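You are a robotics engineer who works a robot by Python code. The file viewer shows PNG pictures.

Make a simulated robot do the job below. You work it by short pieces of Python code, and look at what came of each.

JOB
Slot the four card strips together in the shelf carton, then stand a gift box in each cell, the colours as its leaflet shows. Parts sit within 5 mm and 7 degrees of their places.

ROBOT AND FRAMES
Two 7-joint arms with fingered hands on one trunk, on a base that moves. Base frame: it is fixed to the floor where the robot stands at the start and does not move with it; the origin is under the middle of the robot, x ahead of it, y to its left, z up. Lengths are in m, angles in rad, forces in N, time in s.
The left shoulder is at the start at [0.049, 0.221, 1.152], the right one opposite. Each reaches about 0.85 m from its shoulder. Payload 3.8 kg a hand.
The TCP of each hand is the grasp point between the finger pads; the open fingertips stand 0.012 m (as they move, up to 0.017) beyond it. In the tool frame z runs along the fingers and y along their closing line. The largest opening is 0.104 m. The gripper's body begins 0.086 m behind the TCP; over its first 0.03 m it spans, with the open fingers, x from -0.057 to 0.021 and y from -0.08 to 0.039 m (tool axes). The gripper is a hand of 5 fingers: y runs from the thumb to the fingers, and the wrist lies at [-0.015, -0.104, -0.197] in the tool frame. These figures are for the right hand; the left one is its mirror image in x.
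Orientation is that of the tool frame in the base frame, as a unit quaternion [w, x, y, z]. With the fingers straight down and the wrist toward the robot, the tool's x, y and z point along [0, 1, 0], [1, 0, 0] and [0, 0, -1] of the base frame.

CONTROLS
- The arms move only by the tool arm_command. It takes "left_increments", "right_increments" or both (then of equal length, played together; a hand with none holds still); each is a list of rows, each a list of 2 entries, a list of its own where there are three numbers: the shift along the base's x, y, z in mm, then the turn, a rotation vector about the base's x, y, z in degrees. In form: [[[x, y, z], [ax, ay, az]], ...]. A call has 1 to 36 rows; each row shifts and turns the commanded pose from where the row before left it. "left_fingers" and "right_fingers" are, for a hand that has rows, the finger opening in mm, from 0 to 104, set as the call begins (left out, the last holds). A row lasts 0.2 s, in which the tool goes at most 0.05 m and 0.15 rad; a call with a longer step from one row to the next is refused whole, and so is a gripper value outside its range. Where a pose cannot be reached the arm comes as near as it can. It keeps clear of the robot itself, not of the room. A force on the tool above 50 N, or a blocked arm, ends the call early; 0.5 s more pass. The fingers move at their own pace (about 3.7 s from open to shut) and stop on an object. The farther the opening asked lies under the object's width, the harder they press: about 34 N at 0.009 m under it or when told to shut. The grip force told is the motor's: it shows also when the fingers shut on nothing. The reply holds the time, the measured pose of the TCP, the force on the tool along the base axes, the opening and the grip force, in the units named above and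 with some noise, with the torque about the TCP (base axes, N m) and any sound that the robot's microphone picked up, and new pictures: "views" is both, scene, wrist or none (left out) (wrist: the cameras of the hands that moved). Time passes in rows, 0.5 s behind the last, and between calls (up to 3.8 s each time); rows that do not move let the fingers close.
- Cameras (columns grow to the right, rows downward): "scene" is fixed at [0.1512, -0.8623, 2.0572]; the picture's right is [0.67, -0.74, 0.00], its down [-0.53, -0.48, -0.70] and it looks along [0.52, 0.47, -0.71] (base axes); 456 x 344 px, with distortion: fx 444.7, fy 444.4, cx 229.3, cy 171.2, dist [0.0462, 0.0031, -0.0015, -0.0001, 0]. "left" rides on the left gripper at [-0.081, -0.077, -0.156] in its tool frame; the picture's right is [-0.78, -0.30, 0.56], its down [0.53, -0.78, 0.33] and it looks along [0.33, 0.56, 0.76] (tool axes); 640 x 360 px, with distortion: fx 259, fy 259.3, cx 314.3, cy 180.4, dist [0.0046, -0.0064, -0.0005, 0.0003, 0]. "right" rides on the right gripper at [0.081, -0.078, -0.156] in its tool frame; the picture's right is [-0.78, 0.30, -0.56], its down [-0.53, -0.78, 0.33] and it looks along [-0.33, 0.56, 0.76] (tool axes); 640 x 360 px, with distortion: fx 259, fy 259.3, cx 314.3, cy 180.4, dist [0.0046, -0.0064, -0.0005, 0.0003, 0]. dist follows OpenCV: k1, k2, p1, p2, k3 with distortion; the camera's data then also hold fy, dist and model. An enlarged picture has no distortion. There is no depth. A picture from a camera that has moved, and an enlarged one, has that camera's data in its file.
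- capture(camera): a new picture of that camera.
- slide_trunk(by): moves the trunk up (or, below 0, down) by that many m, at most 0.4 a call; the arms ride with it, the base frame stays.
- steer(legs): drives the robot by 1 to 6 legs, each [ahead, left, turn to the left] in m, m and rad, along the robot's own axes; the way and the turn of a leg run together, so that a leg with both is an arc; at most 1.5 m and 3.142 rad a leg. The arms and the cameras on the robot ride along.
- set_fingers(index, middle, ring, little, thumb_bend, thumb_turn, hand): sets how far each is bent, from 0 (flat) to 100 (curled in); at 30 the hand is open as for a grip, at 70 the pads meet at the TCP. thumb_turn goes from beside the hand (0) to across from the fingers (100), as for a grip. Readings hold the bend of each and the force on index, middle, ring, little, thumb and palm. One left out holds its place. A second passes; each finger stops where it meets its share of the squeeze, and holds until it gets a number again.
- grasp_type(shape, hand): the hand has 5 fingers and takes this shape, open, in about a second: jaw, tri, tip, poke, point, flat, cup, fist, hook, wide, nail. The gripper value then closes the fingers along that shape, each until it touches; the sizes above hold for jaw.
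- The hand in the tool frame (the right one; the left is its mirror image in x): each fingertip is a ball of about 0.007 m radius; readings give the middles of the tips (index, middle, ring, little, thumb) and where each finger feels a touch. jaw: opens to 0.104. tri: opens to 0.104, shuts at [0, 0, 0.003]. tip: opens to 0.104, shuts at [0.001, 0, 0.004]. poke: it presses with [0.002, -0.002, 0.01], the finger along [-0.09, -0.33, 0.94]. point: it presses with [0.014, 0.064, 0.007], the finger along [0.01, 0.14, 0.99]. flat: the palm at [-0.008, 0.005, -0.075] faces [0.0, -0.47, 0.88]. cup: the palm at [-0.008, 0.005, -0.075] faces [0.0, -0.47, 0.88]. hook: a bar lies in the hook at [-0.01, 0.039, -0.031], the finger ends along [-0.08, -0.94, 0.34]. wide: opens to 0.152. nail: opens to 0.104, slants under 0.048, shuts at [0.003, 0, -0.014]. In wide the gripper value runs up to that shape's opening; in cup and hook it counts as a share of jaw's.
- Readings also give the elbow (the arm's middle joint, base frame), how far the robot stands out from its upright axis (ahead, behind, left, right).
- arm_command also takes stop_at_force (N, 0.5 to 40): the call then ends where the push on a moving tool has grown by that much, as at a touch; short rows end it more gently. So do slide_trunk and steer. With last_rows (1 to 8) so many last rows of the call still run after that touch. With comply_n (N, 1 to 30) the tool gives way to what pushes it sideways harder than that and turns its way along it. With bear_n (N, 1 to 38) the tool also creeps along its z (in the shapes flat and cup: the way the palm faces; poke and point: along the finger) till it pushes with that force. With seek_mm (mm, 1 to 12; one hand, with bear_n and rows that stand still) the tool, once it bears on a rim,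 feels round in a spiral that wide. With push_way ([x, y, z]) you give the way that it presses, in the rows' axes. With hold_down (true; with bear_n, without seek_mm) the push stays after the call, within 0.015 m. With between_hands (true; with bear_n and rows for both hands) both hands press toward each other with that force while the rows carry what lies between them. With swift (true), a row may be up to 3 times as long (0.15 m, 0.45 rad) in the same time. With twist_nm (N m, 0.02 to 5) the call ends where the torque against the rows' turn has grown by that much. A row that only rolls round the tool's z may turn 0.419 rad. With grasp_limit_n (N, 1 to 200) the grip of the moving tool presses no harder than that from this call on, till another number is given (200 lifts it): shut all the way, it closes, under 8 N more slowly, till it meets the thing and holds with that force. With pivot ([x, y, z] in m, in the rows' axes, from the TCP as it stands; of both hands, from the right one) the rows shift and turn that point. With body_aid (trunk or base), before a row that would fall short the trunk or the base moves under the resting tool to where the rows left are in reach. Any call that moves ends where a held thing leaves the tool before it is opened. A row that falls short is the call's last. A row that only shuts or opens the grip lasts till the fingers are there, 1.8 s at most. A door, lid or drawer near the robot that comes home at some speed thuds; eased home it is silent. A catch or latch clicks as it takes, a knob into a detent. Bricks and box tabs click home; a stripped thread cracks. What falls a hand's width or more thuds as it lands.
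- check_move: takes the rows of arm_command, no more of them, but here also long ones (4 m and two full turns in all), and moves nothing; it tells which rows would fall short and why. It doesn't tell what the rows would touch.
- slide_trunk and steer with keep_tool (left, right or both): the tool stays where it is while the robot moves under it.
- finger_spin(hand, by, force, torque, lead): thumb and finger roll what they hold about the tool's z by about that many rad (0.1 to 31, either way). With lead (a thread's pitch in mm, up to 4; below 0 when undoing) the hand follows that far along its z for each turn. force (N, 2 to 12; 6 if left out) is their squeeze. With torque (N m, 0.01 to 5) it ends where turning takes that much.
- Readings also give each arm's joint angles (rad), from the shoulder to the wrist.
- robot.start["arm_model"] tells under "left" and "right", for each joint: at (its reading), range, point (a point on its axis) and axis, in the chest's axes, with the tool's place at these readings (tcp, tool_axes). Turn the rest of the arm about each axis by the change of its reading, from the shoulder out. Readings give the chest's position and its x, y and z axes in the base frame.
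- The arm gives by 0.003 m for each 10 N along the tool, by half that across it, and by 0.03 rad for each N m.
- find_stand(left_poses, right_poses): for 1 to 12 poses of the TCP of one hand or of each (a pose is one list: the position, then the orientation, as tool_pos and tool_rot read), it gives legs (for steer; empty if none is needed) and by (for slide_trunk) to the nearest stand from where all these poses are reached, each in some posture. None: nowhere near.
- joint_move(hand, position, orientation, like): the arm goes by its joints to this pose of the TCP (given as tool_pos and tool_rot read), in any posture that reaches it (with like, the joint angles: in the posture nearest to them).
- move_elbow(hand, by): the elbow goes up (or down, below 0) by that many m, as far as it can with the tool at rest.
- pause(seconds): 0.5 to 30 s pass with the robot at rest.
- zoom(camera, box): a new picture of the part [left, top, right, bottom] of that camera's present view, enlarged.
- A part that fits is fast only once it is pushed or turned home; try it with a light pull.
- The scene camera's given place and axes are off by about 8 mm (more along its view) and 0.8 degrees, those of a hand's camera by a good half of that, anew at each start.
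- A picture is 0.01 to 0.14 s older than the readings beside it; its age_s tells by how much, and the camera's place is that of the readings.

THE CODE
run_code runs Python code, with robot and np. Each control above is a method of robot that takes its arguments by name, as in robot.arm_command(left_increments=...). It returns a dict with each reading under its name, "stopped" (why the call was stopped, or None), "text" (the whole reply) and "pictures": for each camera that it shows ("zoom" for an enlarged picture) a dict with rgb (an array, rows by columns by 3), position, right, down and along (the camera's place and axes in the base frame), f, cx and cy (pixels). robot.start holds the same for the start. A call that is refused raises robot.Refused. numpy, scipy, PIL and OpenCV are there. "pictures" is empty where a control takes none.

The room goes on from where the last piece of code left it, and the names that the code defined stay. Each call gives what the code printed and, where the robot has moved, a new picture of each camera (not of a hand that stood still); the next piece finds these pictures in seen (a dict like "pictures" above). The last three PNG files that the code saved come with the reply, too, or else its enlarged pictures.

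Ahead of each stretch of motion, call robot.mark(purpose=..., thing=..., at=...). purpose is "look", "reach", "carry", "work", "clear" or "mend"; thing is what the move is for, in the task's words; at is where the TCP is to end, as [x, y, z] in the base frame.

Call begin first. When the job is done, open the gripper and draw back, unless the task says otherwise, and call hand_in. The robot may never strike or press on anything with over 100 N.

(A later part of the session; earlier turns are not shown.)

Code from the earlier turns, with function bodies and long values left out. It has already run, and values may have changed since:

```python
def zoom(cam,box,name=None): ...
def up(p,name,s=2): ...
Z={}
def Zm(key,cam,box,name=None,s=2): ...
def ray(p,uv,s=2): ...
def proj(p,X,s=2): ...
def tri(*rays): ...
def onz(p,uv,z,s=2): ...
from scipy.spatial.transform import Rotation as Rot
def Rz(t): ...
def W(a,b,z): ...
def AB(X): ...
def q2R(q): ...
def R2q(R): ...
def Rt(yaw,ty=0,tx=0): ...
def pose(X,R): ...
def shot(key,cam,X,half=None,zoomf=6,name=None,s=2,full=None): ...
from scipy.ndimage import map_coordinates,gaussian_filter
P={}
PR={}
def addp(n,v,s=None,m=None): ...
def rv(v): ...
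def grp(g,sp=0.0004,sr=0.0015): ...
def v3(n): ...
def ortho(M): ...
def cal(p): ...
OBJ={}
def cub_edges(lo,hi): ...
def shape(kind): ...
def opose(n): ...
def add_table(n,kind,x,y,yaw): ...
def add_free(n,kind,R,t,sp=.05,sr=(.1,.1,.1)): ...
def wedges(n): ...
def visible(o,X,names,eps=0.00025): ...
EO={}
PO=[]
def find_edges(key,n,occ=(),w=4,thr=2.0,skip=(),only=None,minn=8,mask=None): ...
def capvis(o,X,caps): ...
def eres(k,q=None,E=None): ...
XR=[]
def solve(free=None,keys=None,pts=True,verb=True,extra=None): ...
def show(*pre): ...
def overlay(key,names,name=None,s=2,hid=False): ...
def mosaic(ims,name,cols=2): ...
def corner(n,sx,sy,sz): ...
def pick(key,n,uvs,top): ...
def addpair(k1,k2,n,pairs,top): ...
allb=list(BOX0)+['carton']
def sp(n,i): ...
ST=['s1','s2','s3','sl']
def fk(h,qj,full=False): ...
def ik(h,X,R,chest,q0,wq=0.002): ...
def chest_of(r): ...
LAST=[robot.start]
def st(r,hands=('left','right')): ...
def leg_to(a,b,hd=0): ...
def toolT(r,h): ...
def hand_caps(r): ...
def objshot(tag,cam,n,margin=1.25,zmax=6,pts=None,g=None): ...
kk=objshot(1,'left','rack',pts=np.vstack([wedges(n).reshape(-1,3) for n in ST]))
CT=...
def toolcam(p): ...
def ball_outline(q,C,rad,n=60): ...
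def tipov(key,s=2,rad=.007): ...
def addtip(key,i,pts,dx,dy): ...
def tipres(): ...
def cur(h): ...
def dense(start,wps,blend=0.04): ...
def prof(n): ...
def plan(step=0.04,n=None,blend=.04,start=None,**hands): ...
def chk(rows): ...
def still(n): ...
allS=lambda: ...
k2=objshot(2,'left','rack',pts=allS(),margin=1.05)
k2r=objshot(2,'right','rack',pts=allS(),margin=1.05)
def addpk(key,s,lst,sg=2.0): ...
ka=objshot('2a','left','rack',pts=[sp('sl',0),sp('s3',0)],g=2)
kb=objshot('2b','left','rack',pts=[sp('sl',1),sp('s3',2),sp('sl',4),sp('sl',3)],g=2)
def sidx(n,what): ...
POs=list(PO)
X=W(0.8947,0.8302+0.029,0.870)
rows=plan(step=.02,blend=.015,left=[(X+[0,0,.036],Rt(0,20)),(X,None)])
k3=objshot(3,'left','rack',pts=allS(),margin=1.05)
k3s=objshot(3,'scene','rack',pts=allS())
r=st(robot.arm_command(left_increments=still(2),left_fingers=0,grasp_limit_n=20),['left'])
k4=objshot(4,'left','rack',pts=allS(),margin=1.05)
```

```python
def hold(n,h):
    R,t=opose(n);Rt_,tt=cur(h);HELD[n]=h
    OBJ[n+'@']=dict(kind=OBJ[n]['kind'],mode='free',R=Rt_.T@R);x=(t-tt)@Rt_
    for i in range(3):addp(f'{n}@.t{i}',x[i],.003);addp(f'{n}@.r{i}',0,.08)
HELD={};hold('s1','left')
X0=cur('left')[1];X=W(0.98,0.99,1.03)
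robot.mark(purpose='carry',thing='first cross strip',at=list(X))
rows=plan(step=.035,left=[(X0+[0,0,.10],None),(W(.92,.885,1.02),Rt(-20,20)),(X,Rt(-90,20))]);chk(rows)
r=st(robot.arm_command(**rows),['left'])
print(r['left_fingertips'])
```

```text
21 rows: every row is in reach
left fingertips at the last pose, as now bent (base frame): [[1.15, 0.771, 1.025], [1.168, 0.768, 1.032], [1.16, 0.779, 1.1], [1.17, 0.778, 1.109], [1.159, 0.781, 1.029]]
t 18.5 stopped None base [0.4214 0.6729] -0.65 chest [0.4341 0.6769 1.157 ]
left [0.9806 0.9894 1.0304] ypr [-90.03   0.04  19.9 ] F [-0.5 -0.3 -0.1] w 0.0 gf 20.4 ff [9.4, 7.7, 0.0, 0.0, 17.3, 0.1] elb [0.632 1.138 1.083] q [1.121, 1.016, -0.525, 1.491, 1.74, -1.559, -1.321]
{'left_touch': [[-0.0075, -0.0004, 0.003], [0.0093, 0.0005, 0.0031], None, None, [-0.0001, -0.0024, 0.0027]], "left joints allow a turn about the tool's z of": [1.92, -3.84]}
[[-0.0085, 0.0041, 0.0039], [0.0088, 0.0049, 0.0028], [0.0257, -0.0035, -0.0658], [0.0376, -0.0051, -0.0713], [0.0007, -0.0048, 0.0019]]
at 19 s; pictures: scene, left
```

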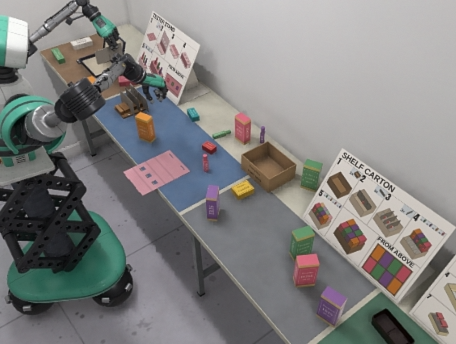

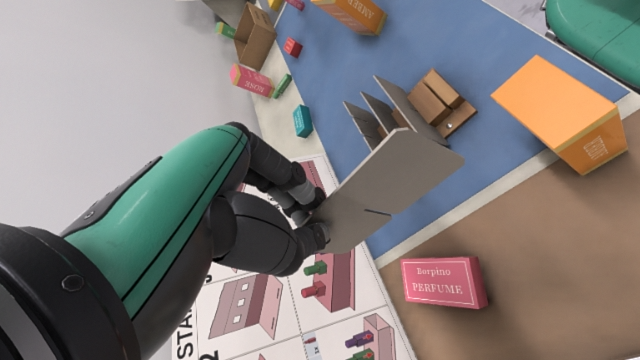

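```python
def toolfn(tag,h):
    p=robot.capture(camera=h)['pictures'][h];g=f'g{tag}{h[0]}';grp(g)
    Rn=ortho(np.array([p['right'],p['down'],p['along']]).T);pos=p['position'].copy()
    def T():
        R=rv(v3(g+'.r'))@Rn@CT[h][0].T;return R,pos+v3(g+'.t')-R@CT[h][1]
    return T
def inst(n,tag):
    m=f'{n}@{tag}';OBJ[m]=dict(OBJ[n+'@'],par=n+'@',T=toolfn(tag,HELD[n]));return m
def track(pairs,free,ws=(8,4,2),occ=(),extra=None,more=(),**kw):
    for w in ws:
        c=[find_edges(k,n,occ,w=w if Z[k]['cam']!='scene' else max(1.2,w/2),**kw) for k,n in pairs]
        xr=list(XR);XR.clear()
        try: solve(free=free,keys=[k for k in list(pairs)+list(more) if k in EO],pts=False,verb=False,extra=extra)
        finally: XR.extend(xr)
    print('edges',c,'rms',[round(float(np.sqrt(np.mean(eres(k)**2))),2) for k in pairs if k in EO])
m=inst('s1',5);k5=objshot(5,'left',m,margin=1.1);k5s=objshot(5,'scene',m)
new=[(objshot(5,'left',n),n) for n in['amberL','amberM','roseB']]
track(new,['g5l'],occ=allb+[m]);show('g5l')
track([(k5,m)],['s1@'],ws=(10,6,3,2));show('s1@')
overlay(k5,[m],'a.png');overlay(k5s,[m],'b.png');mosaic([overlay(k,allb,s=1) for k,n in new],'c.png')
```

```text
edges [9, 6, 9] rms [0.91, 0.91, 0.71]
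g5l.t0=0.21±0.14  g5l.r0=-0.04±0.02  g5l.t1=-0.40±0.09  g5l.r1=-0.10±0.03  g5l.t2=-0.79±0.23  g5l.r2=0.04±0.01
edges [5] rms [0.06]
s1@.t0=-23.48±0.07  s1@.r0=0.31±0.12  s1@.t1=2.70±0.24  s1@.r1=4.85±0.12  s1@.t2=-15.76±0.33  s1@.r2=0.53±0.10
at 19 s; pictures: a.png, b.png, c.png
```

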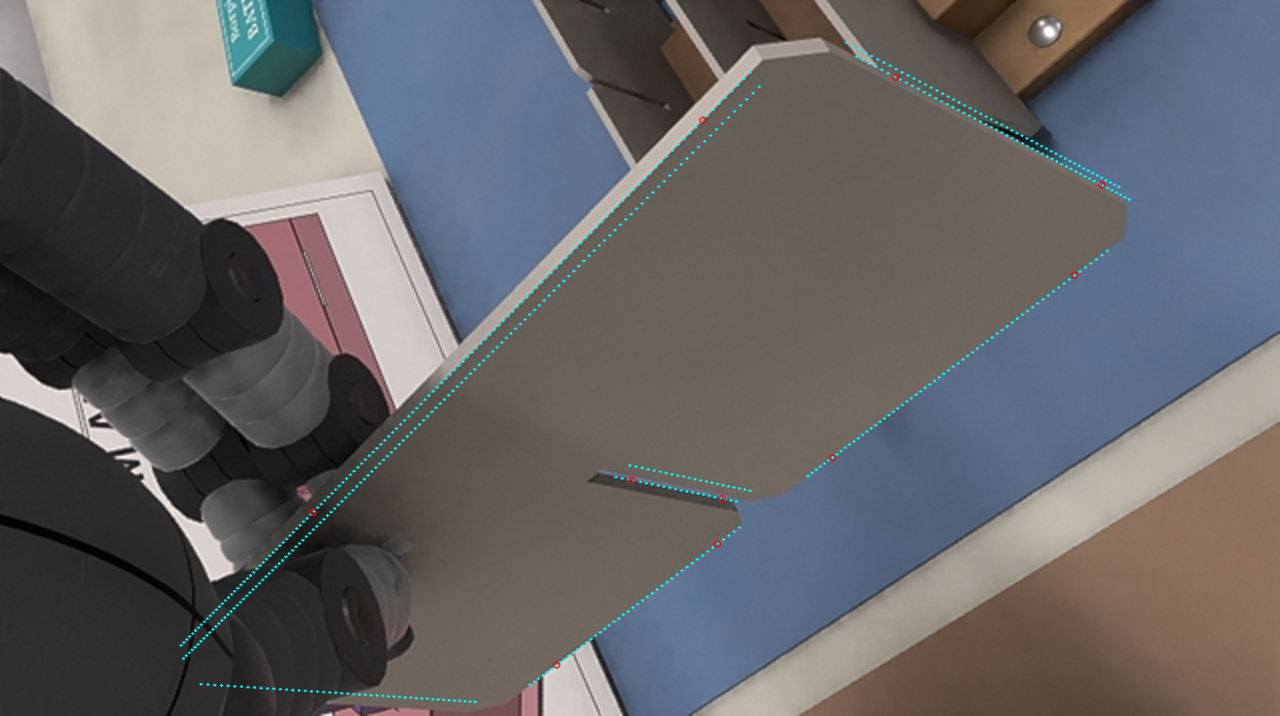

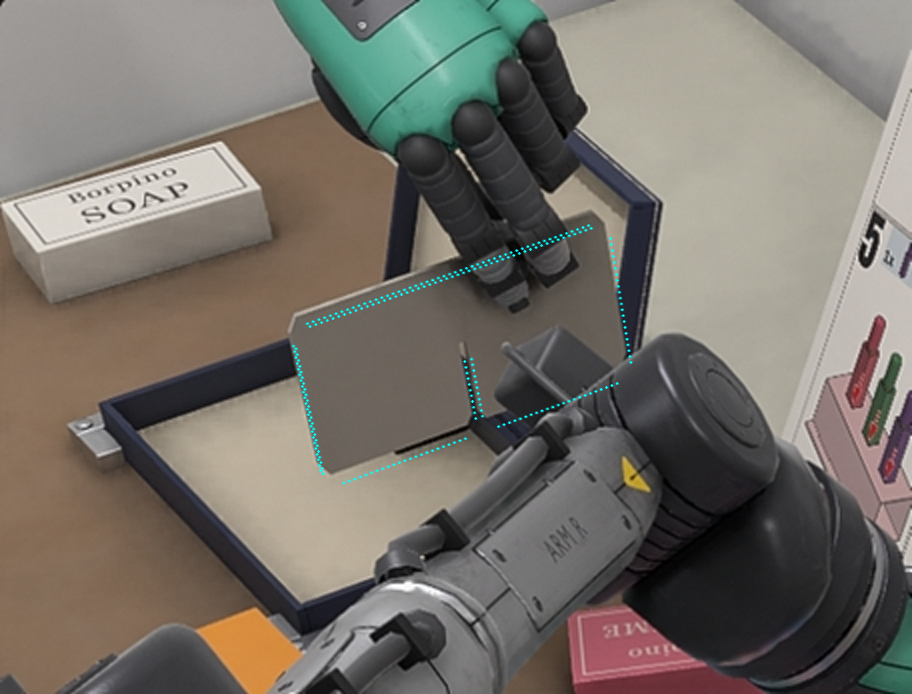

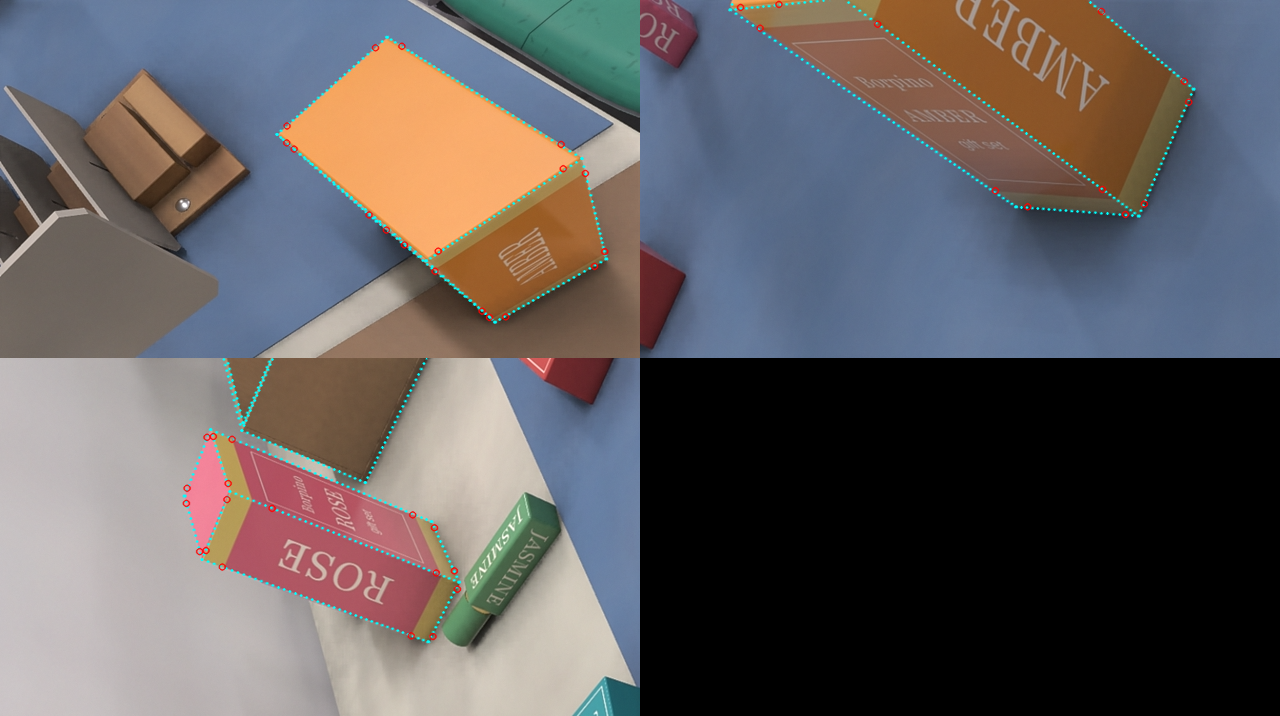

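```python
src4=r'''
if '_shape0' not in globals(): _shape0=shape
def shape(kind):
    E,C=_shape0(kind)
    if kind in('long','short'):
        t,h,l,c=P['s.t']/2,P['s.h'],P['s.'+kind]/2,P['s.c'];X=[]
        for x in(-t,t):
            for s in(-1,1):X+=[([x,s*(l-c),0],[x,s*l,-c]),([x,s*(l-c),-h],[x,s*l,-h+c])]
        E=np.concatenate([E,X])
    return E,C
def sidx(n,what):
    E=shape(OBJ[n]['kind'])[0];l=P['s.'+OBJ[n]['kind']]/2;out=[]
    for i,(A,B) in enumerate(E):
        k='top' if A[2]==0==B[2] else 'bot' if A[2]==B[2] else 'cham' if A[1]!=B[1] else 'end' if abs(abs(A[1])-l)<1e-6 else 'slot'
        if k in what:out.append(i)
    return out
def search(pairs,names,sig,occ=(),N=1500,restarts=5,sat=12.,only=None):
    x0=np.array([P[n] for n in names]);sig=np.array(sig,float);T=[]
    for key,n in pairs:
        p=Z[key];H,Wd=p['rgb'].shape[:2];q=cal(p);E=wedges(n);ei=[];ss=[]
        for i,(A,B) in enumerate(E):
            if only is not None and i not in only:continue
            if min((A-q['position'])@q['along'],(B-q['position'])@q['along'])<.02:continue
            a,b=proj(q,[A,B],1);k=int(np.clip(np.linalg.norm(a-b)/8,3,24));ei+=[i]*k;ss+=list((np.arange(k)+.5)/k)
        ei=np.array(ei);ss=np.array(ss)[:,None];X=E[ei,0]*(1-ss)+E[ei,1]*ss;uv=proj(q,X,1)
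        ok=visible(q['position'],X,set([n])|set(occ))&(uv>3).all(1)&(uv<[Wd-4,H-4]).all(1)
        if 'caps' in p:ok&=capvis(q['position'],X,p['caps'])
        ei,ss,uv=ei[ok],ss[ok],uv[ok]
        if len(ei)==0:continue
        d=proj(q,E[ei,1],1)-proj(q,E[ei,0],1);d/=np.linalg.norm(d,axis=1)[:,None];nn=np.c_[-d[:,1],d[:,0]];J=[]
        for nm,s in zip(names,sig):
            P[nm]+=s*.1;E2=wedges(n);J.append((proj(cal(p),E2[ei,0]*(1-ss)+E2[ei,1]*ss,1)-uv)/.1);P[nm]-=s*.1
        G={}
        for b in(2.,1.):
            im=p['rgb'].astype(np.float32);G[b]=np.stack([gaussian_filter(im,(b,b,0),order=o)*b*2.5 for o in((0,1,0),(1,0,0))],-1)
        T.append((uv,nn,np.array(J),G,H,Wd))
    def score(Xs,b):
        tot=-.3*(Xs**2).sum(1)
        for uv,nn,J,G,H,Wd in T:
            U=np.rint(uv+np.einsum('nk,kpc->npc',Xs,J)).astype(int);g=G[b][U[...,1].clip(0,H-1),U[...,0].clip(0,Wd-1)]
            gn=np.linalg.norm(np.einsum('npcd,pd->npc',g,nn),axis=-1);ga=np.sqrt((g**2).sum((-1,-2)))+1.5
            tot=tot+(np.tanh(gn/sat)*(gn/ga)**4*(1+gn/100)).sum(1)
        return tot
    rs=np.random.RandomState(1);best=(-1e9,None)
    for r in range(restarts):
        mu=rs.randn(len(x0))*.5*(r>0);Cv=np.eye(len(x0))*(1 if r!=1 else .2)
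        if r==1:mu*=0
        for it in range(12):
            Xs=rs.multivariate_normal(mu,Cv,N if it<4 else N//3);sc=score(Xs,2. if it<5 else 1.);el=Xs[np.argsort(-sc)[:max(25,len(Xs)//25)]];mu=el.mean(0);Cv=np.cov(el.T).reshape(len(x0),-1)*1.3+1e-6*np.eye(len(x0))
        if sc.max()>best[0]:best=(sc.max(),el[0])
    for nm,v in zip(names,x0+best[1]*sig):P[nm]=v
    return round(float(best[0]/sum(len(t[0]) for t in T)),2),best[1].round(2)
def six(n): return [f'{n}.{a}{i}' for a in'tr' for i in range(3)]
'''
open('fit2.py','w').write(src4);exec(src4)
for n in six('s1@'):P[n]=PR[n][0]
P['s.c']=.005;P['s.h']=.070
print(search([(k5,m),(k5s,m)],six('s1@'),[.0015]*3+[.015,.06,.025]))
track([(k5,m),(k5s,m)],['s1@','s.h','s.c'],ws=(2.5,1.5));show('s1@','s.')
overlay(k5,[m],'a.png');overlay(k5s,[m],'b.png')
```

```text
(1.35, array([ 1.06,  0.12, -0.57,  0.42,  1.39,  0.39]))
edges [8, 8] rms [0.5, 0.58]
s1@.t0=-21.86±0.05  s1@.r0=0.29±0.08  s1@.t1=0.98±0.11  s1@.r1=4.84±0.12  s1@.t2=-20.47±0.15  s1@.r2=0.53±0.07
s.t=2.14±0.03  s.h=69.95±0.20  s.long=164.40±0.20  s.short=129.19±0.30  s.w=2.82±0.09  s.p=41.92±0.10  s.c=6.00±2.00  s.base=7.72±1.01
at 19 s; pictures: a.png, b.png
```

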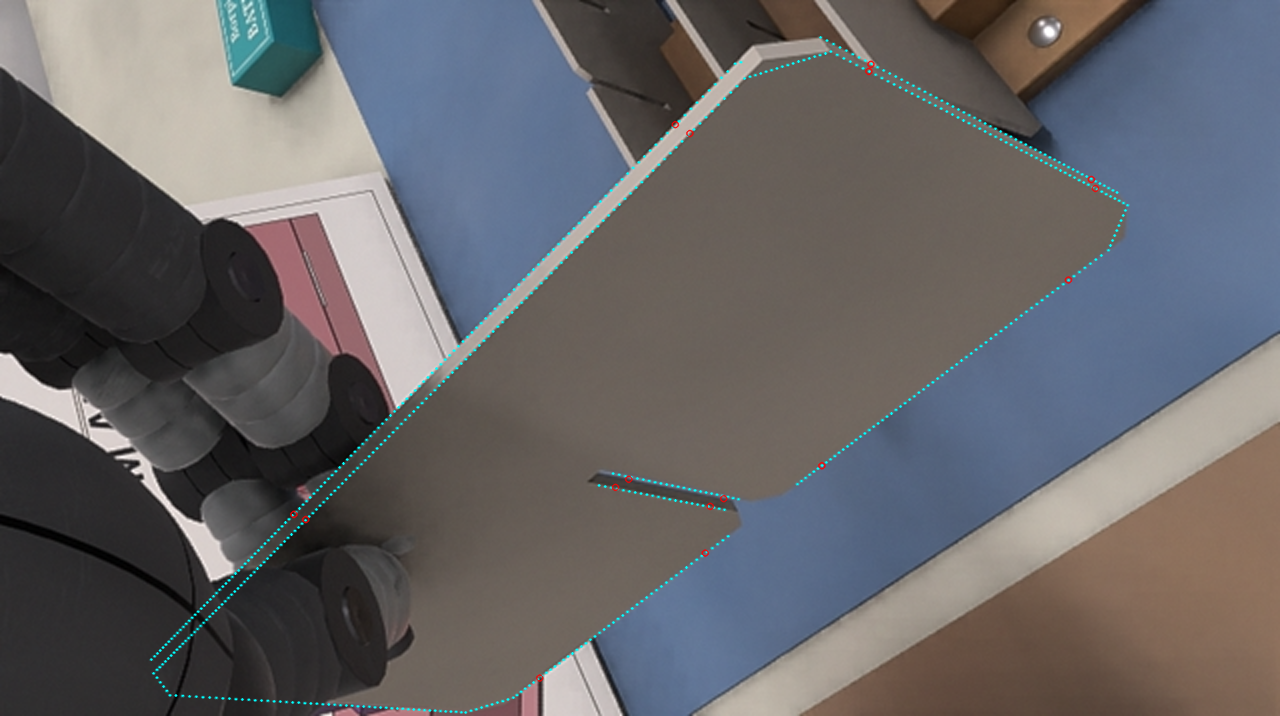

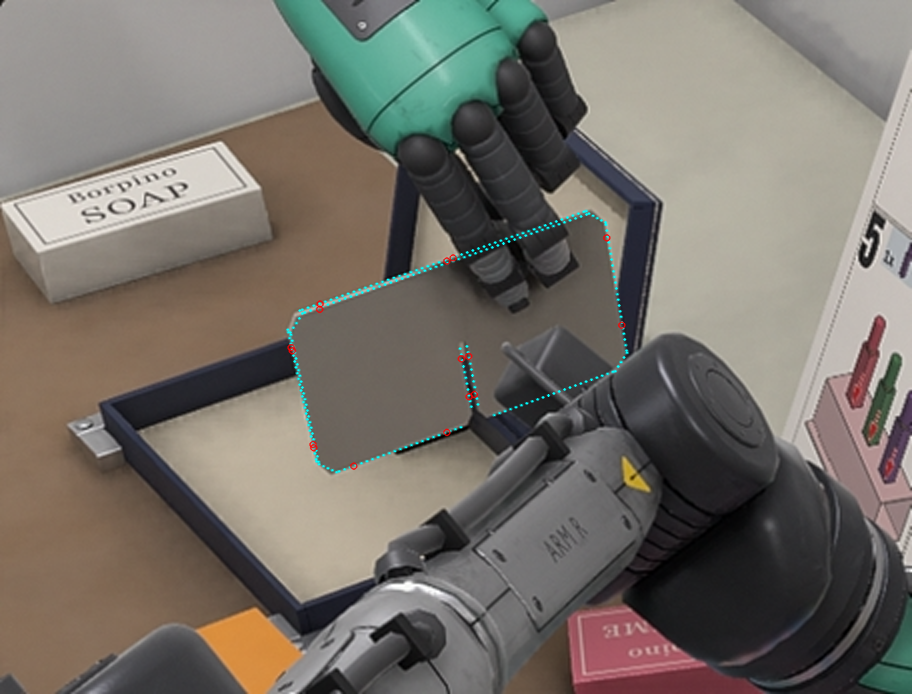

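```python
exec(open('fit2.py').read().replace("X+=[([x,s*(l-c),0],[x,s*l,-c]),([x,s*(l-c),-h],[x,s*l,-h+c])]","X+=[([x,s*(l-.004),0],[x,s*l,-.006]),([x,s*(l-.004),-h],[x,s*l,-h+.006])]"))
PO.clear();print([find_edges(k,m,w=1.5) for k in(k5,k5s)])
solve();show('scene','left','right','zt','box','c.','carton','g5l','s.','s1@')
for n in ST+allb: print(n,AB(opose(n)[1]))
c=AB(opose('sl')[1]);X=W(c[0]+.003,c[1]-.059,0.905)
robot.mark(purpose='reach',thing='long strip',at=list(X))
rows=plan(right=[(X+[0,0,.08],Rt(0)),(X,None)]);t=chk(rows)
if t.startswith('every'):
    r=st(robot.arm_command(**rows,right_fingers=12));print(r['right_fingertips'],AB(cur('right')[1]))
    k6=objshot(6,'right','rack',pts=allS(),margin=1.05);overlay(k6,ST[1:],'a.png')
```

```text
[9, 8]
cost 599.4 n 882
scene.t0=-7.26±1.07  scene.r0=0.78±0.03  scene.t1=-5.23±0.90  scene.r1=-0.18±0.03  scene.t2=-5.49±2.38  scene.r2=0.43±0.03  scene.f=4.32±1.38
left.t0=-1.15±0.41  left.r0=0.01±0.05  left.t1=3.18±0.34  left.r1=0.11±0.05  left.t2=3.02±0.60  left.r2=-0.24±0.05  left.f=-2.49±0.59
right.t0=-4.05±0.40  right.r0=-0.41±0.06  right.t1=-3.74±0.40  right.r1=-0.22±0.05  right.t2=-4.90±0.68  right.r2=0.23±0.05  right.f=-2.81±0.81
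zt=801.92±0.62
box.l=61.51±0.05  box.w=36.70±0.04  box.h=121.56±0.14
c.a=135.40±0.18  c.b=171.74±0.15  c.h=75.47±0.15  c.t=3.07±0.09  c.fl=3.07±0.46
carton.x=1178.64±0.48  carton.y=-116.07±0.42  carton.yaw=-11.56±0.05
g5l.t0=0.11±0.35  g5l.r0=-0.04±0.05  g5l.t1=-0.15±0.36  g5l.r1=-0.07±0.05  g5l.t2=-0.78±0.27  g5l.r2=0.04±0.04
s.t=2.13±0.03  s.h=69.95±0.20  s.long=164.39±0.19  s.short=129.08±0.17  s.w=2.70±0.09  s.p=41.98±0.09  s.c=6.00±2.00  s.base=7.24±0.33
s1@.t0=-21.94±0.32  s1@.r0=0.41±0.09  s1@.t1=0.87±0.38  s1@.r1=4.79±0.12  s1@.t2=-20.55±0.61  s1@.r2=0.62±0.09
s1 [0.8944 0.8303 0.8791]
s2 [0.9263 0.8305 0.879 ]
s3 [0.9583 0.8303 0.8791]
sl [0.9902 0.8305 0.8792]
amberL [0.8368 0.9712 0.8019]
amberM [0.8962 0.5936 0.8019]
irisN [0.8828 0.0755 0.8019]
roseB [1.2212 0.3419 0.8019]
jasB [ 1.2592 -0.0333  0.8019]
jasR [ 1.0155 -0.2419  0.8019]
roseR [ 0.9545 -0.3257  0.8019]
irisR [ 0.9292 -0.4582  0.8019]
carton [1.1781 0.1212 0.8019]
12 rows: right hand would fall short: row 6, 7, 8, 9, 10, 12 (row 6: joint 1, 2 at its end (1 is at the shoulder); short by 0.039 m and 0.0 rad; another posture of the arm reaches the last pose; with body_aid the robot looks for a place from which the rows are in reach)
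right fingertips at the last pose, as now bent (base frame): [[1.143, 0.564, 0.899], [1.14, 0.546, 0.899], [1.116, 0.536, 0.958], [1.111, 0.525, 0.965], [1.112, 0.561, 0.9]]
at 19 s; pictures: scene
```

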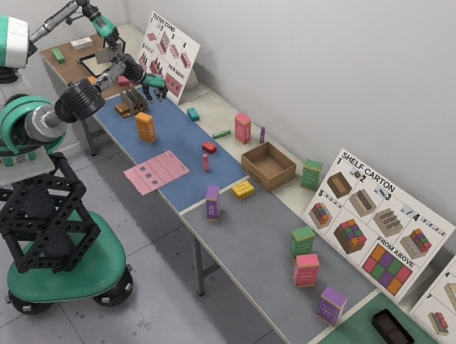

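```python
r=LAST[-1];ch=chest_of(r);qc=np.array(r['right_joint angles'])
Xh=W(c[0]+.003,c[1]-.059,0.98)
for q0 in([0.84,-0.28,-0.71,1.29,-0.17,-1.52,0.74],[1.5,0.1,-0.9,1.3,0.5,-1.4,0.9],[1.8,0.1,-1.2,1.3,0.8,-1.3,1.0]):
    q,e,el=ik('right',Xh,Rt(0),ch,np.array(q0));print(q,e,AB(el))
    for s in np.linspace(0,1,6):
        x,R,pts=fk('right',qc+(q-qc)*s,True);print('   ',AB(ch[0]@x+ch[1]),AB(ch[0]@pts[3]+ch[1]),round(np.degrees(Rot.from_matrix(ch[0]@R@Rt(0).T).magnitude())))
for wp in([(W(.99,.55,1.0),Rt(0))],[(W(1.02,.58,1.0),Rt(0))],[(W(1.0,.6,.97),Rt(10))]):
    chk(plan(step=.03,right=wp+[(X+[0,0,.05],Rt(0)),(X,None)]))
```

```text
[ 1.0144 -0.3116 -0.61    1.3844 -0.1086 -1.7493  0.6384] 6.604256346825767e-06 [0.6975 0.5585 0.9964]
    [0.919  0.5003 1.0523] [0.5913 0.2584 1.333 ] 0
    [0.956  0.2698 1.0872] [0.5114 0.1745 1.2263] 27
    [0.9426 0.1706 0.9731] [0.501  0.1738 1.0754] 41
    [0.978  0.2769 0.8435] [0.5662 0.257  0.9578] 41
    [1.0259 0.5183 0.8418] [0.6562 0.3995 0.9314] 26
    [0.9932 0.7715 0.98  ] [0.6975 0.5585 0.9964] 0
[ 1.3543 -0.0061 -1.0685  1.3844  0.4988 -1.6695  1.0403] 8.509062299588756e-06 [0.75   0.4799 1.0646]
    [0.919  0.5003 1.0523] [0.5913 0.2584 1.333 ] 0
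    [0.947  0.2833 1.0817] [0.5094 0.1793 1.2434] 30
    [0.9436 0.2154 0.9812] [0.5056 0.1671 1.1097] 47
    [0.9888 0.3382 0.884 ] [0.5845 0.2255 1.0093] 47
    [1.0252 0.562  0.8925] [0.691  0.3395 0.9964] 30
    [0.9932 0.7715 0.98  ] [0.75   0.4799 1.0646] 0
[ 1.5972  0.084  -1.366   1.3844  0.8136 -1.5273  1.2243] 1.0120122515563007e-05 [0.7632 0.4564 1.1259]
    [0.919  0.5003 1.0523] [0.5913 0.2584 1.333 ] 0
    [0.9438 0.2893 1.0805] [0.5058 0.1806 1.2486] 33
    [0.9481 0.2429 0.9857] [0.5073 0.166  1.1202] 51
    [0.9974 0.3849 0.9076] [0.5966 0.2185 1.033 ] 51
    [1.0203 0.6027 0.9212] [0.7085 0.3242 1.0406] 34
    [0.9932 0.7715 0.98  ] [0.7632 0.4564 1.1259] 0
16 rows: right hand would fall short: row 8, 9, 10, 11, 12, 13, 14 (row 8: joint 1, 2 at its end (1 is at the shoulder); short by 0.021 m and 0.0 rad; another posture of the arm reaches the last pose; with body_aid the robot looks for a place from which the rows are in reach)
right fingertips at the last pose, as now bent (base frame): [[1.143, 0.564, 0.899], [1.14, 0.546, 0.899], [1.115, 0.536, 0.958], [1.111, 0.524, 0.965], [1.111, 0.561, 0.9]]
16 rows: right hand would fall short: row 7, 8, 9, 10, 11, 12, 13, 14 (row 7: joint 1, 2 at its end (1 is at the shoulder); short by 0.005 m and 0.0 rad; another posture of the arm reaches the last pose; with body_aid the robot looks for a place from which the rows are in reach)
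right fingertips at the last pose, as now bent (base frame): [[1.142, 0.564, 0.899], [1.14, 0.547, 0.899], [1.115, 0.536, 0.958], [1.111, 0.525, 0.965], [1.111, 0.561, 0.9]]
16 rows: right hand would fall short: row 8, 9, 10, 11, 12, 13, 14, 16 (row 8: joint 1, 2 at its end (1 is at the shoulder); short by 0.013 m and 0.017 rad; another posture of the arm reaches the last pose; with body_aid the robot looks for a place from which the rows are in reach)
right fingertips at the last pose, as now bent (base frame): [[1.143, 0.564, 0.899], [1.14, 0.546, 0.899], [1.115, 0.536, 0.958], [1.111, 0.525, 0.965], [1.111, 0.561, 0.9]]
at 19 s; pictures: scene
```

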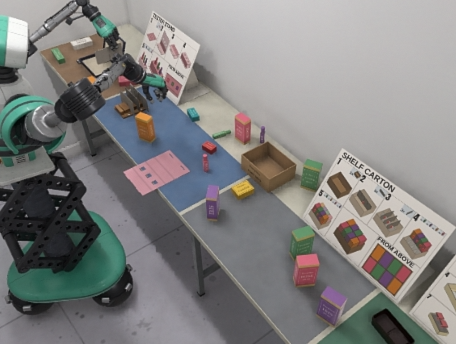

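```python
robot.mark(purpose='reach',thing='long strip',at=list(X))
r=st(robot.move_elbow(hand='right',by=-0.25),['right'])
rows=plan(right=[(X+[0,0,.08],Rt(0)),(X,None)]);t=chk(rows)
if t.startswith('every'):
    r=st(robot.arm_command(**rows,right_fingers=12));print(r['right_fingertips'],AB(cur('right')[1]))
    k6=objshot(6,'right','rack',pts=allS(),margin=1.05);overlay(k6,ST[1:],'a.png')
```

```text
t 20.3 stopped None base [0.4214 0.6729] -0.65 chest [0.4341 0.6769 1.1571]
right [0.9196 0.4998 1.0536] ypr [-0.27  0.09  0.07] F [1.  0.6 0. ] w 0.0144 gf 0.1 ff [0.0, 0.0, 0.0, 0.2, 0.1, 0.1] elb [0.636 0.215 1.2  ] q [-1.154, 2.096, 1.567, 2.108, 1.25, -1.389, 1.087]
{'left_touch': [[-0.007, 0.0, 0.0029], [0.0079, 0.0012, 0.0028], None, None, [0.0003, -0.0025, 0.0019]], 'right hand out of reach, approached as far as the arm can': 'row 1'}
12 rows: right hand would fall short: row 6, 7, 8, 9, 10, 12 (row 6: joint 1, 2 at its end (1 is at the shoulder); short by 0.04 m and 0.0 rad; another posture of the arm reaches the last pose; with body_aid the robot looks for a place from which the rows are in reach)
right fingertips at the last pose, as now bent (base frame): [[1.143, 0.564, 0.899], [1.14, 0.546, 0.899], [1.116, 0.536, 0.958], [1.111, 0.525, 0.965], [1.112, 0.561, 0.9]]
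at 20 s; pictures: scene
```

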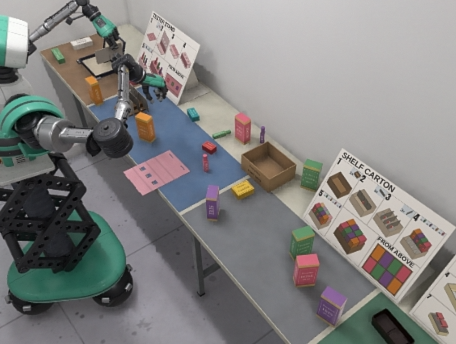

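```python
r=LAST[-1];ch=chest_of(r);qc=np.array(r['right_joint angles']);res=[]
for tg in[(.993,.7715,1.03),(.993,.7715,.98),(.95,.65,1.05),(.92,.5,1.05)]:
  for q0 in([1.0,-0.28,-0.71,1.29,-0.17,-1.52,0.74],[1.5,0.1,-0.9,1.3,0.5,-1.4,0.9],[1.8,0.1,-1.2,1.3,0.8,-1.3,1.0],[2.0,0.5,-1.6,1.5,1.25,-1.3,1.1],[2.4,0.3,-2.0,1.5,1.5,-1.1,1.3]):
    q,e,el=ik('right',W(*tg),Rt(0),ch,np.array(q0));XX=np.array([AB(ch[0]@fk('right',qc+(q-qc)*s)[0]+ch[1]) for s in np.linspace(0,1,21)])
    d=XX[-1]-XX[0];s=np.clip((XX-XX[0])@d/max(d@d,1e-6),0,1);dev=np.linalg.norm(XX-XX[0]-np.outer(s,d),axis=1).max()
    print(tg,q.round(2),AB(el).round(2),'dev',dev.round(2),'min',XX.min(0).round(2),'max',XX.max(0).round(2),'len',np.linalg.norm(np.diff(XX,axis=0),axis=1).sum().round(2))
```

```text
(0.993, 0.7715, 1.03) [ 1.14 -0.33 -0.58  1.36 -0.06 -1.83  0.63] [0.71 0.56 1.03] dev 0.47 min [0.81 0.06 0.77] max [1.02 0.77 1.09] len 1.47
(0.993, 0.7715, 1.03) [ 1.44 -0.03 -1.02  1.36  0.55 -1.74  1.01] [0.76 0.49 1.09] dev 0.39 min [0.86 0.13 0.84] max [1.02 0.77 1.08] len 1.22
(0.993, 0.7715, 1.03) [ 1.68  0.07 -1.31  1.36  0.87 -1.59  1.18] [0.76 0.46 1.15] dev 0.34 min [0.89 0.17 0.88] max [1.01 0.77 1.07] len 1.09
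(0.993, 0.7715, 1.03) [ 1.95  0.09 -1.65  1.36  1.2  -1.37  1.31] [0.76 0.45 1.22] dev 0.3 min [0.9  0.2  0.92] max [1.   0.77 1.07] len 0.98
(0.993, 0.7715, 1.03) [ 2.23  0.02 -2.    1.36  1.54 -1.12  1.36] [0.73 0.47 1.29] dev 0.27 min [0.91 0.24 0.94] max [0.99 0.79 1.06] len 0.95
(0.993, 0.7715, 0.98) [ 1.03 -0.29 -0.63  1.39 -0.08 -1.75  0.66] [0.7  0.55 1.  ] dev 0.47 min [0.81 0.06 0.74] max [1.01 0.77 1.08] len 1.45
(0.993, 0.7715, 0.98) [ 1.35 -0.01 -1.07  1.39  0.5  -1.67  1.04] [0.75 0.48 1.06] dev 0.39 min [0.86 0.13 0.81] max [1.01 0.77 1.07] len 1.21
(0.993, 0.7715, 0.98) [ 1.6   0.08 -1.37  1.39  0.81 -1.53  1.22] [0.76 0.46 1.13] dev 0.35 min [0.88 0.17 0.85] max [1.   0.77 1.07] len 1.09
(0.993, 0.7715, 0.98) [ 1.88  0.1  -1.7   1.39  1.12 -1.32  1.37] [0.76 0.45 1.2 ] dev 0.31 min [0.9  0.2  0.89] max [1.   0.77 1.06] len 0.99
(0.993, 0.7715, 0.98) [ 2.17  0.   -2.05  1.39  1.46 -1.06  1.45] [0.74 0.48 1.27] dev 0.27 min [0.91 0.24 0.92] max [0.99 0.8  1.06] len 0.97
(0.95, 0.65, 1.05) [ 0.86 -0.38 -0.3   1.84 -0.37 -1.99  0.18] [0.67 0.57 0.97] dev 0.46 min [0.78 0.07 0.81] max [0.96 0.65 1.09] len 1.31
(0.95, 0.65, 1.05) [ 1.35  0.34 -0.9   1.83  0.68 -1.88  0.99] [0.74 0.38 1.07] dev 0.32 min [0.86 0.19 0.93] max [0.96 0.65 1.07] len 0.89
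(0.95, 0.65, 1.05) [ 1.66  0.49 -1.25  1.83  0.98 -1.67  1.19] [0.74 0.34 1.15] dev 0.28 min [0.88 0.23 0.97] max [0.96 0.65 1.07] len 0.78
(0.95, 0.65, 1.05) [ 2.01  0.53 -1.63  1.83  1.23 -1.42  1.32] [0.72 0.33 1.23] dev 0.24 min [0.9  0.26 0.99] max [0.96 0.65 1.07] len 0.69
(0.95, 0.65, 1.05) [ 2.4   0.44 -2.06  1.83  1.49 -1.1   1.39] [0.69 0.35 1.32] dev 0.21 min [0.91 0.29 1.01] max [0.95 0.69 1.07] len 0.7
(0.92, 0.5, 1.05) [ 0.76 -0.38  0.04  2.15 -0.43 -1.99 -0.28] [0.65 0.56 0.95] dev 0.46 min [0.77 0.07 0.88] max [0.93 0.5  1.1 ] len 1.1
(0.92, 0.5, 1.05) [ 1.18  0.8  -0.67  2.11  0.9  -1.8   0.85] [0.67 0.26 1.06] dev 0.27 min [0.87 0.24 1.  ] max [0.92 0.5  1.08] len 0.58
(0.92, 0.5, 1.05) [ 1.62  1.01 -1.18  2.11  1.13 -1.54  1.02] [0.65 0.22 1.15] dev 0.23 min [0.88 0.27 1.02] max [0.92 0.5  1.08] len 0.5
(0.92, 0.5, 1.05) [ 2.02  1.05 -1.62  2.11  1.25 -1.37  1.09] [0.63 0.22 1.2 ] dev 0.22 min [0.89 0.28 1.03] max [0.92 0.5  1.08] len 0.46
(0.92, 0.5, 1.05) [ 2.52  0.95 -2.18  2.11  1.41 -1.12  1.15] [0.61 0.23 1.28] dev 0.2 min [0.9  0.3  1.03] max [0.92 0.53 1.07] len 0.48
at 20 s; pictures: none, as the robot has not moved
```

```python
ok=False
for tg,q0 in[((.98,.72,1.04),[1.98,0.3,-1.64,1.6,1.2,-1.4,1.31]),((.95,.65,1.05),[2.01,0.53,-1.63,1.83,1.23,-1.42,1.32]),((.92,.5,1.05),[2.02,1.05,-1.62,2.11,1.25,-1.37,1.09]),((.92,.42,1.05),[1.6,1.05,-1.2,2.11,1.13,-1.5,1.0])]:
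    try:
        r=robot.joint_move(hand='right',position=W(*tg).tolist(),orientation=R2q(Rt(0)),like=q0);ok=True;print(tg);st(r);break
    except robot.Refused as e: print(tg,e)
if ok:
    rows=plan(right=[(X+[0,0,.08],Rt(0)),(X,None)]);t=chk(rows)
```

```text
(0.98, 0.72, 1.04)
t 26.1 stopped None base [0.4214 0.6729] -0.65 chest [0.4342 0.6768 1.1569]
left [0.9788 0.9891 1.0319] ypr [-90.01   0.15  19.89] F [-0.1  0.7 -0.7] w 0.0 gf 19.9 ff [7.6, 9.6, 0.1, 0.0, 17.1, 0.0] elb [0.633 1.137 1.085] q [1.133, 1.025, -0.545, 1.492, 1.751, -1.55, -1.319]
right [0.9798 0.72   1.0397] ypr [ 0.22  0.23 -0.1 ] F [0.1 1.  0.7] w 0.0143 gf 0.0 ff [0.1, 0.1, 0.0, 0.0, 0.1, 0.0] elb [0.752 0.4   1.216] q [1.929, 0.276, -1.583, 1.559, 1.166, -1.435, 1.299]
{'left_touch': [[-0.0083, 0.0007, 0.0035], [0.0057, 0.0007, 0.0021], None, None, [-0.001, -0.0023, 0.002]]}
5 rows: every row is in reach
right fingertips at the last pose, as now bent (base frame): [[1.142, 0.563, 0.901], [1.139, 0.546, 0.901], [1.114, 0.535, 0.96], [1.11, 0.524, 0.967], [1.11, 0.561, 0.902]]
at 26 s; pictures: scene, right
```

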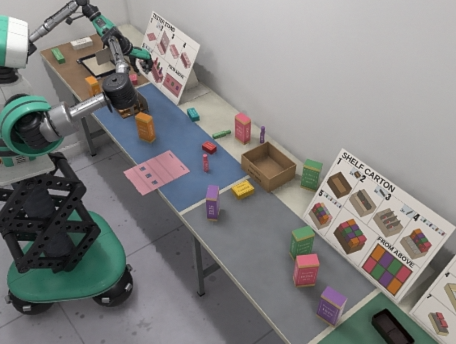

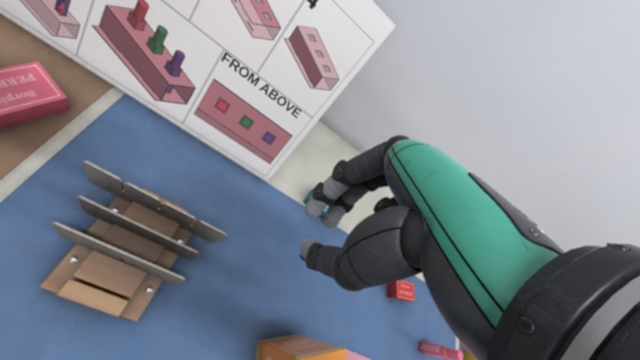

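```python
k6=objshot(6,'right','rack',pts=np.vstack([wedges(n).reshape(-1,3) for n in ST[2:]]),margin=1.1)
pr=[(k6,'sl'),(k6,'s3')]
print(search(pr,six('g6r'),[.0007]*3+[.0015]*3,occ=ST[1:]))
for k,n in pr: print(find_edges(k,n,ST[1:],w=1.5,only=sidx(n,['top','end','cham'])))
show('g6r');overlay(k6,ST[1:],'a.png')
rows=plan(step=.03,right=[(X+[0,0,.06],Rt(0)),(X,None)])
r=st(robot.arm_command(**rows,right_fingers=12));print(r['right_fingertips'],AB(cur('right')[1]),r['left_fingertips'])
k7=objshot(7,'right','rack',pts=np.vstack([wedges(n).reshape(-1,3) for n in ST[2:]]),margin=1.05);overlay(k7,ST[1:],'b.png')
m7=inst('s1',7);k7l=objshot(7,'left',m7,margin=1.1);overlay(k7l,[m7],'c.png')
```

```text
(1.42, array([-1.45, -1.23, -0.42, -1.05,  1.33, -0.34]))
10
4
g6r.t0=-1.02±0.00  g6r.r0=-0.09±0.00  g6r.t1=-0.86±0.00  g6r.r1=0.11±0.00  g6r.t2=-0.29±0.00  g6r.r2=-0.03±0.00
t 28.5 stopped None base [0.4214 0.6729] -0.65 chest [0.4334 0.6766 1.158 ]
left [0.9788 0.9893 1.0317] ypr [-90.01   0.15  19.89] F [ 0.6 -0.7  0.5] w 0.0 gf 20.0 ff [7.6, 9.5, 0.0, 0.1, 17.1, 0.1] elb [0.633 1.137 1.085] q [1.129, 1.025, -0.546, 1.491, 1.751, -1.548, -1.323]
right [0.9932 0.7717 0.9056] ypr [-0.27 -0.25 -0.06] F [ 0.8 -0.4  0.2] w 0.0113 gf 0.0 ff [0.0, 0.0, 0.1, 0.1, 0.0, 0.0] elb [0.763 0.451 1.152] q [1.717, 0.089, -1.73, 1.377, 0.962, -1.272, 1.429]
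{'left_touch': [[-0.008, -0.0012, 0.0031], [0.0059, -0.0003, 0.0018], None, None, [-0.0005, -0.0021, 0.0022]], "right joints allow a turn about the tool's z of": [1.047, -1.92]}
[[0.0076, 0.0126, 0.0044], [-0.009, 0.0128, 0.0035], [-0.0249, -0.0069, -0.0556], [-0.0357, -0.0081, -0.0614], [-0.0002, -0.0133, 0.0034]] [0.9941 0.771  0.9058] [[-0.0079, 0.0051, 0.0047], [0.0063, 0.0039, 0.0031], [0.0257, -0.0035, -0.0658], [0.0376, -0.0051, -0.0713], [-0.0005, -0.0069, 0.0022]]
at 29 s; pictures: scene, right, a.png, b.png, c.png
```

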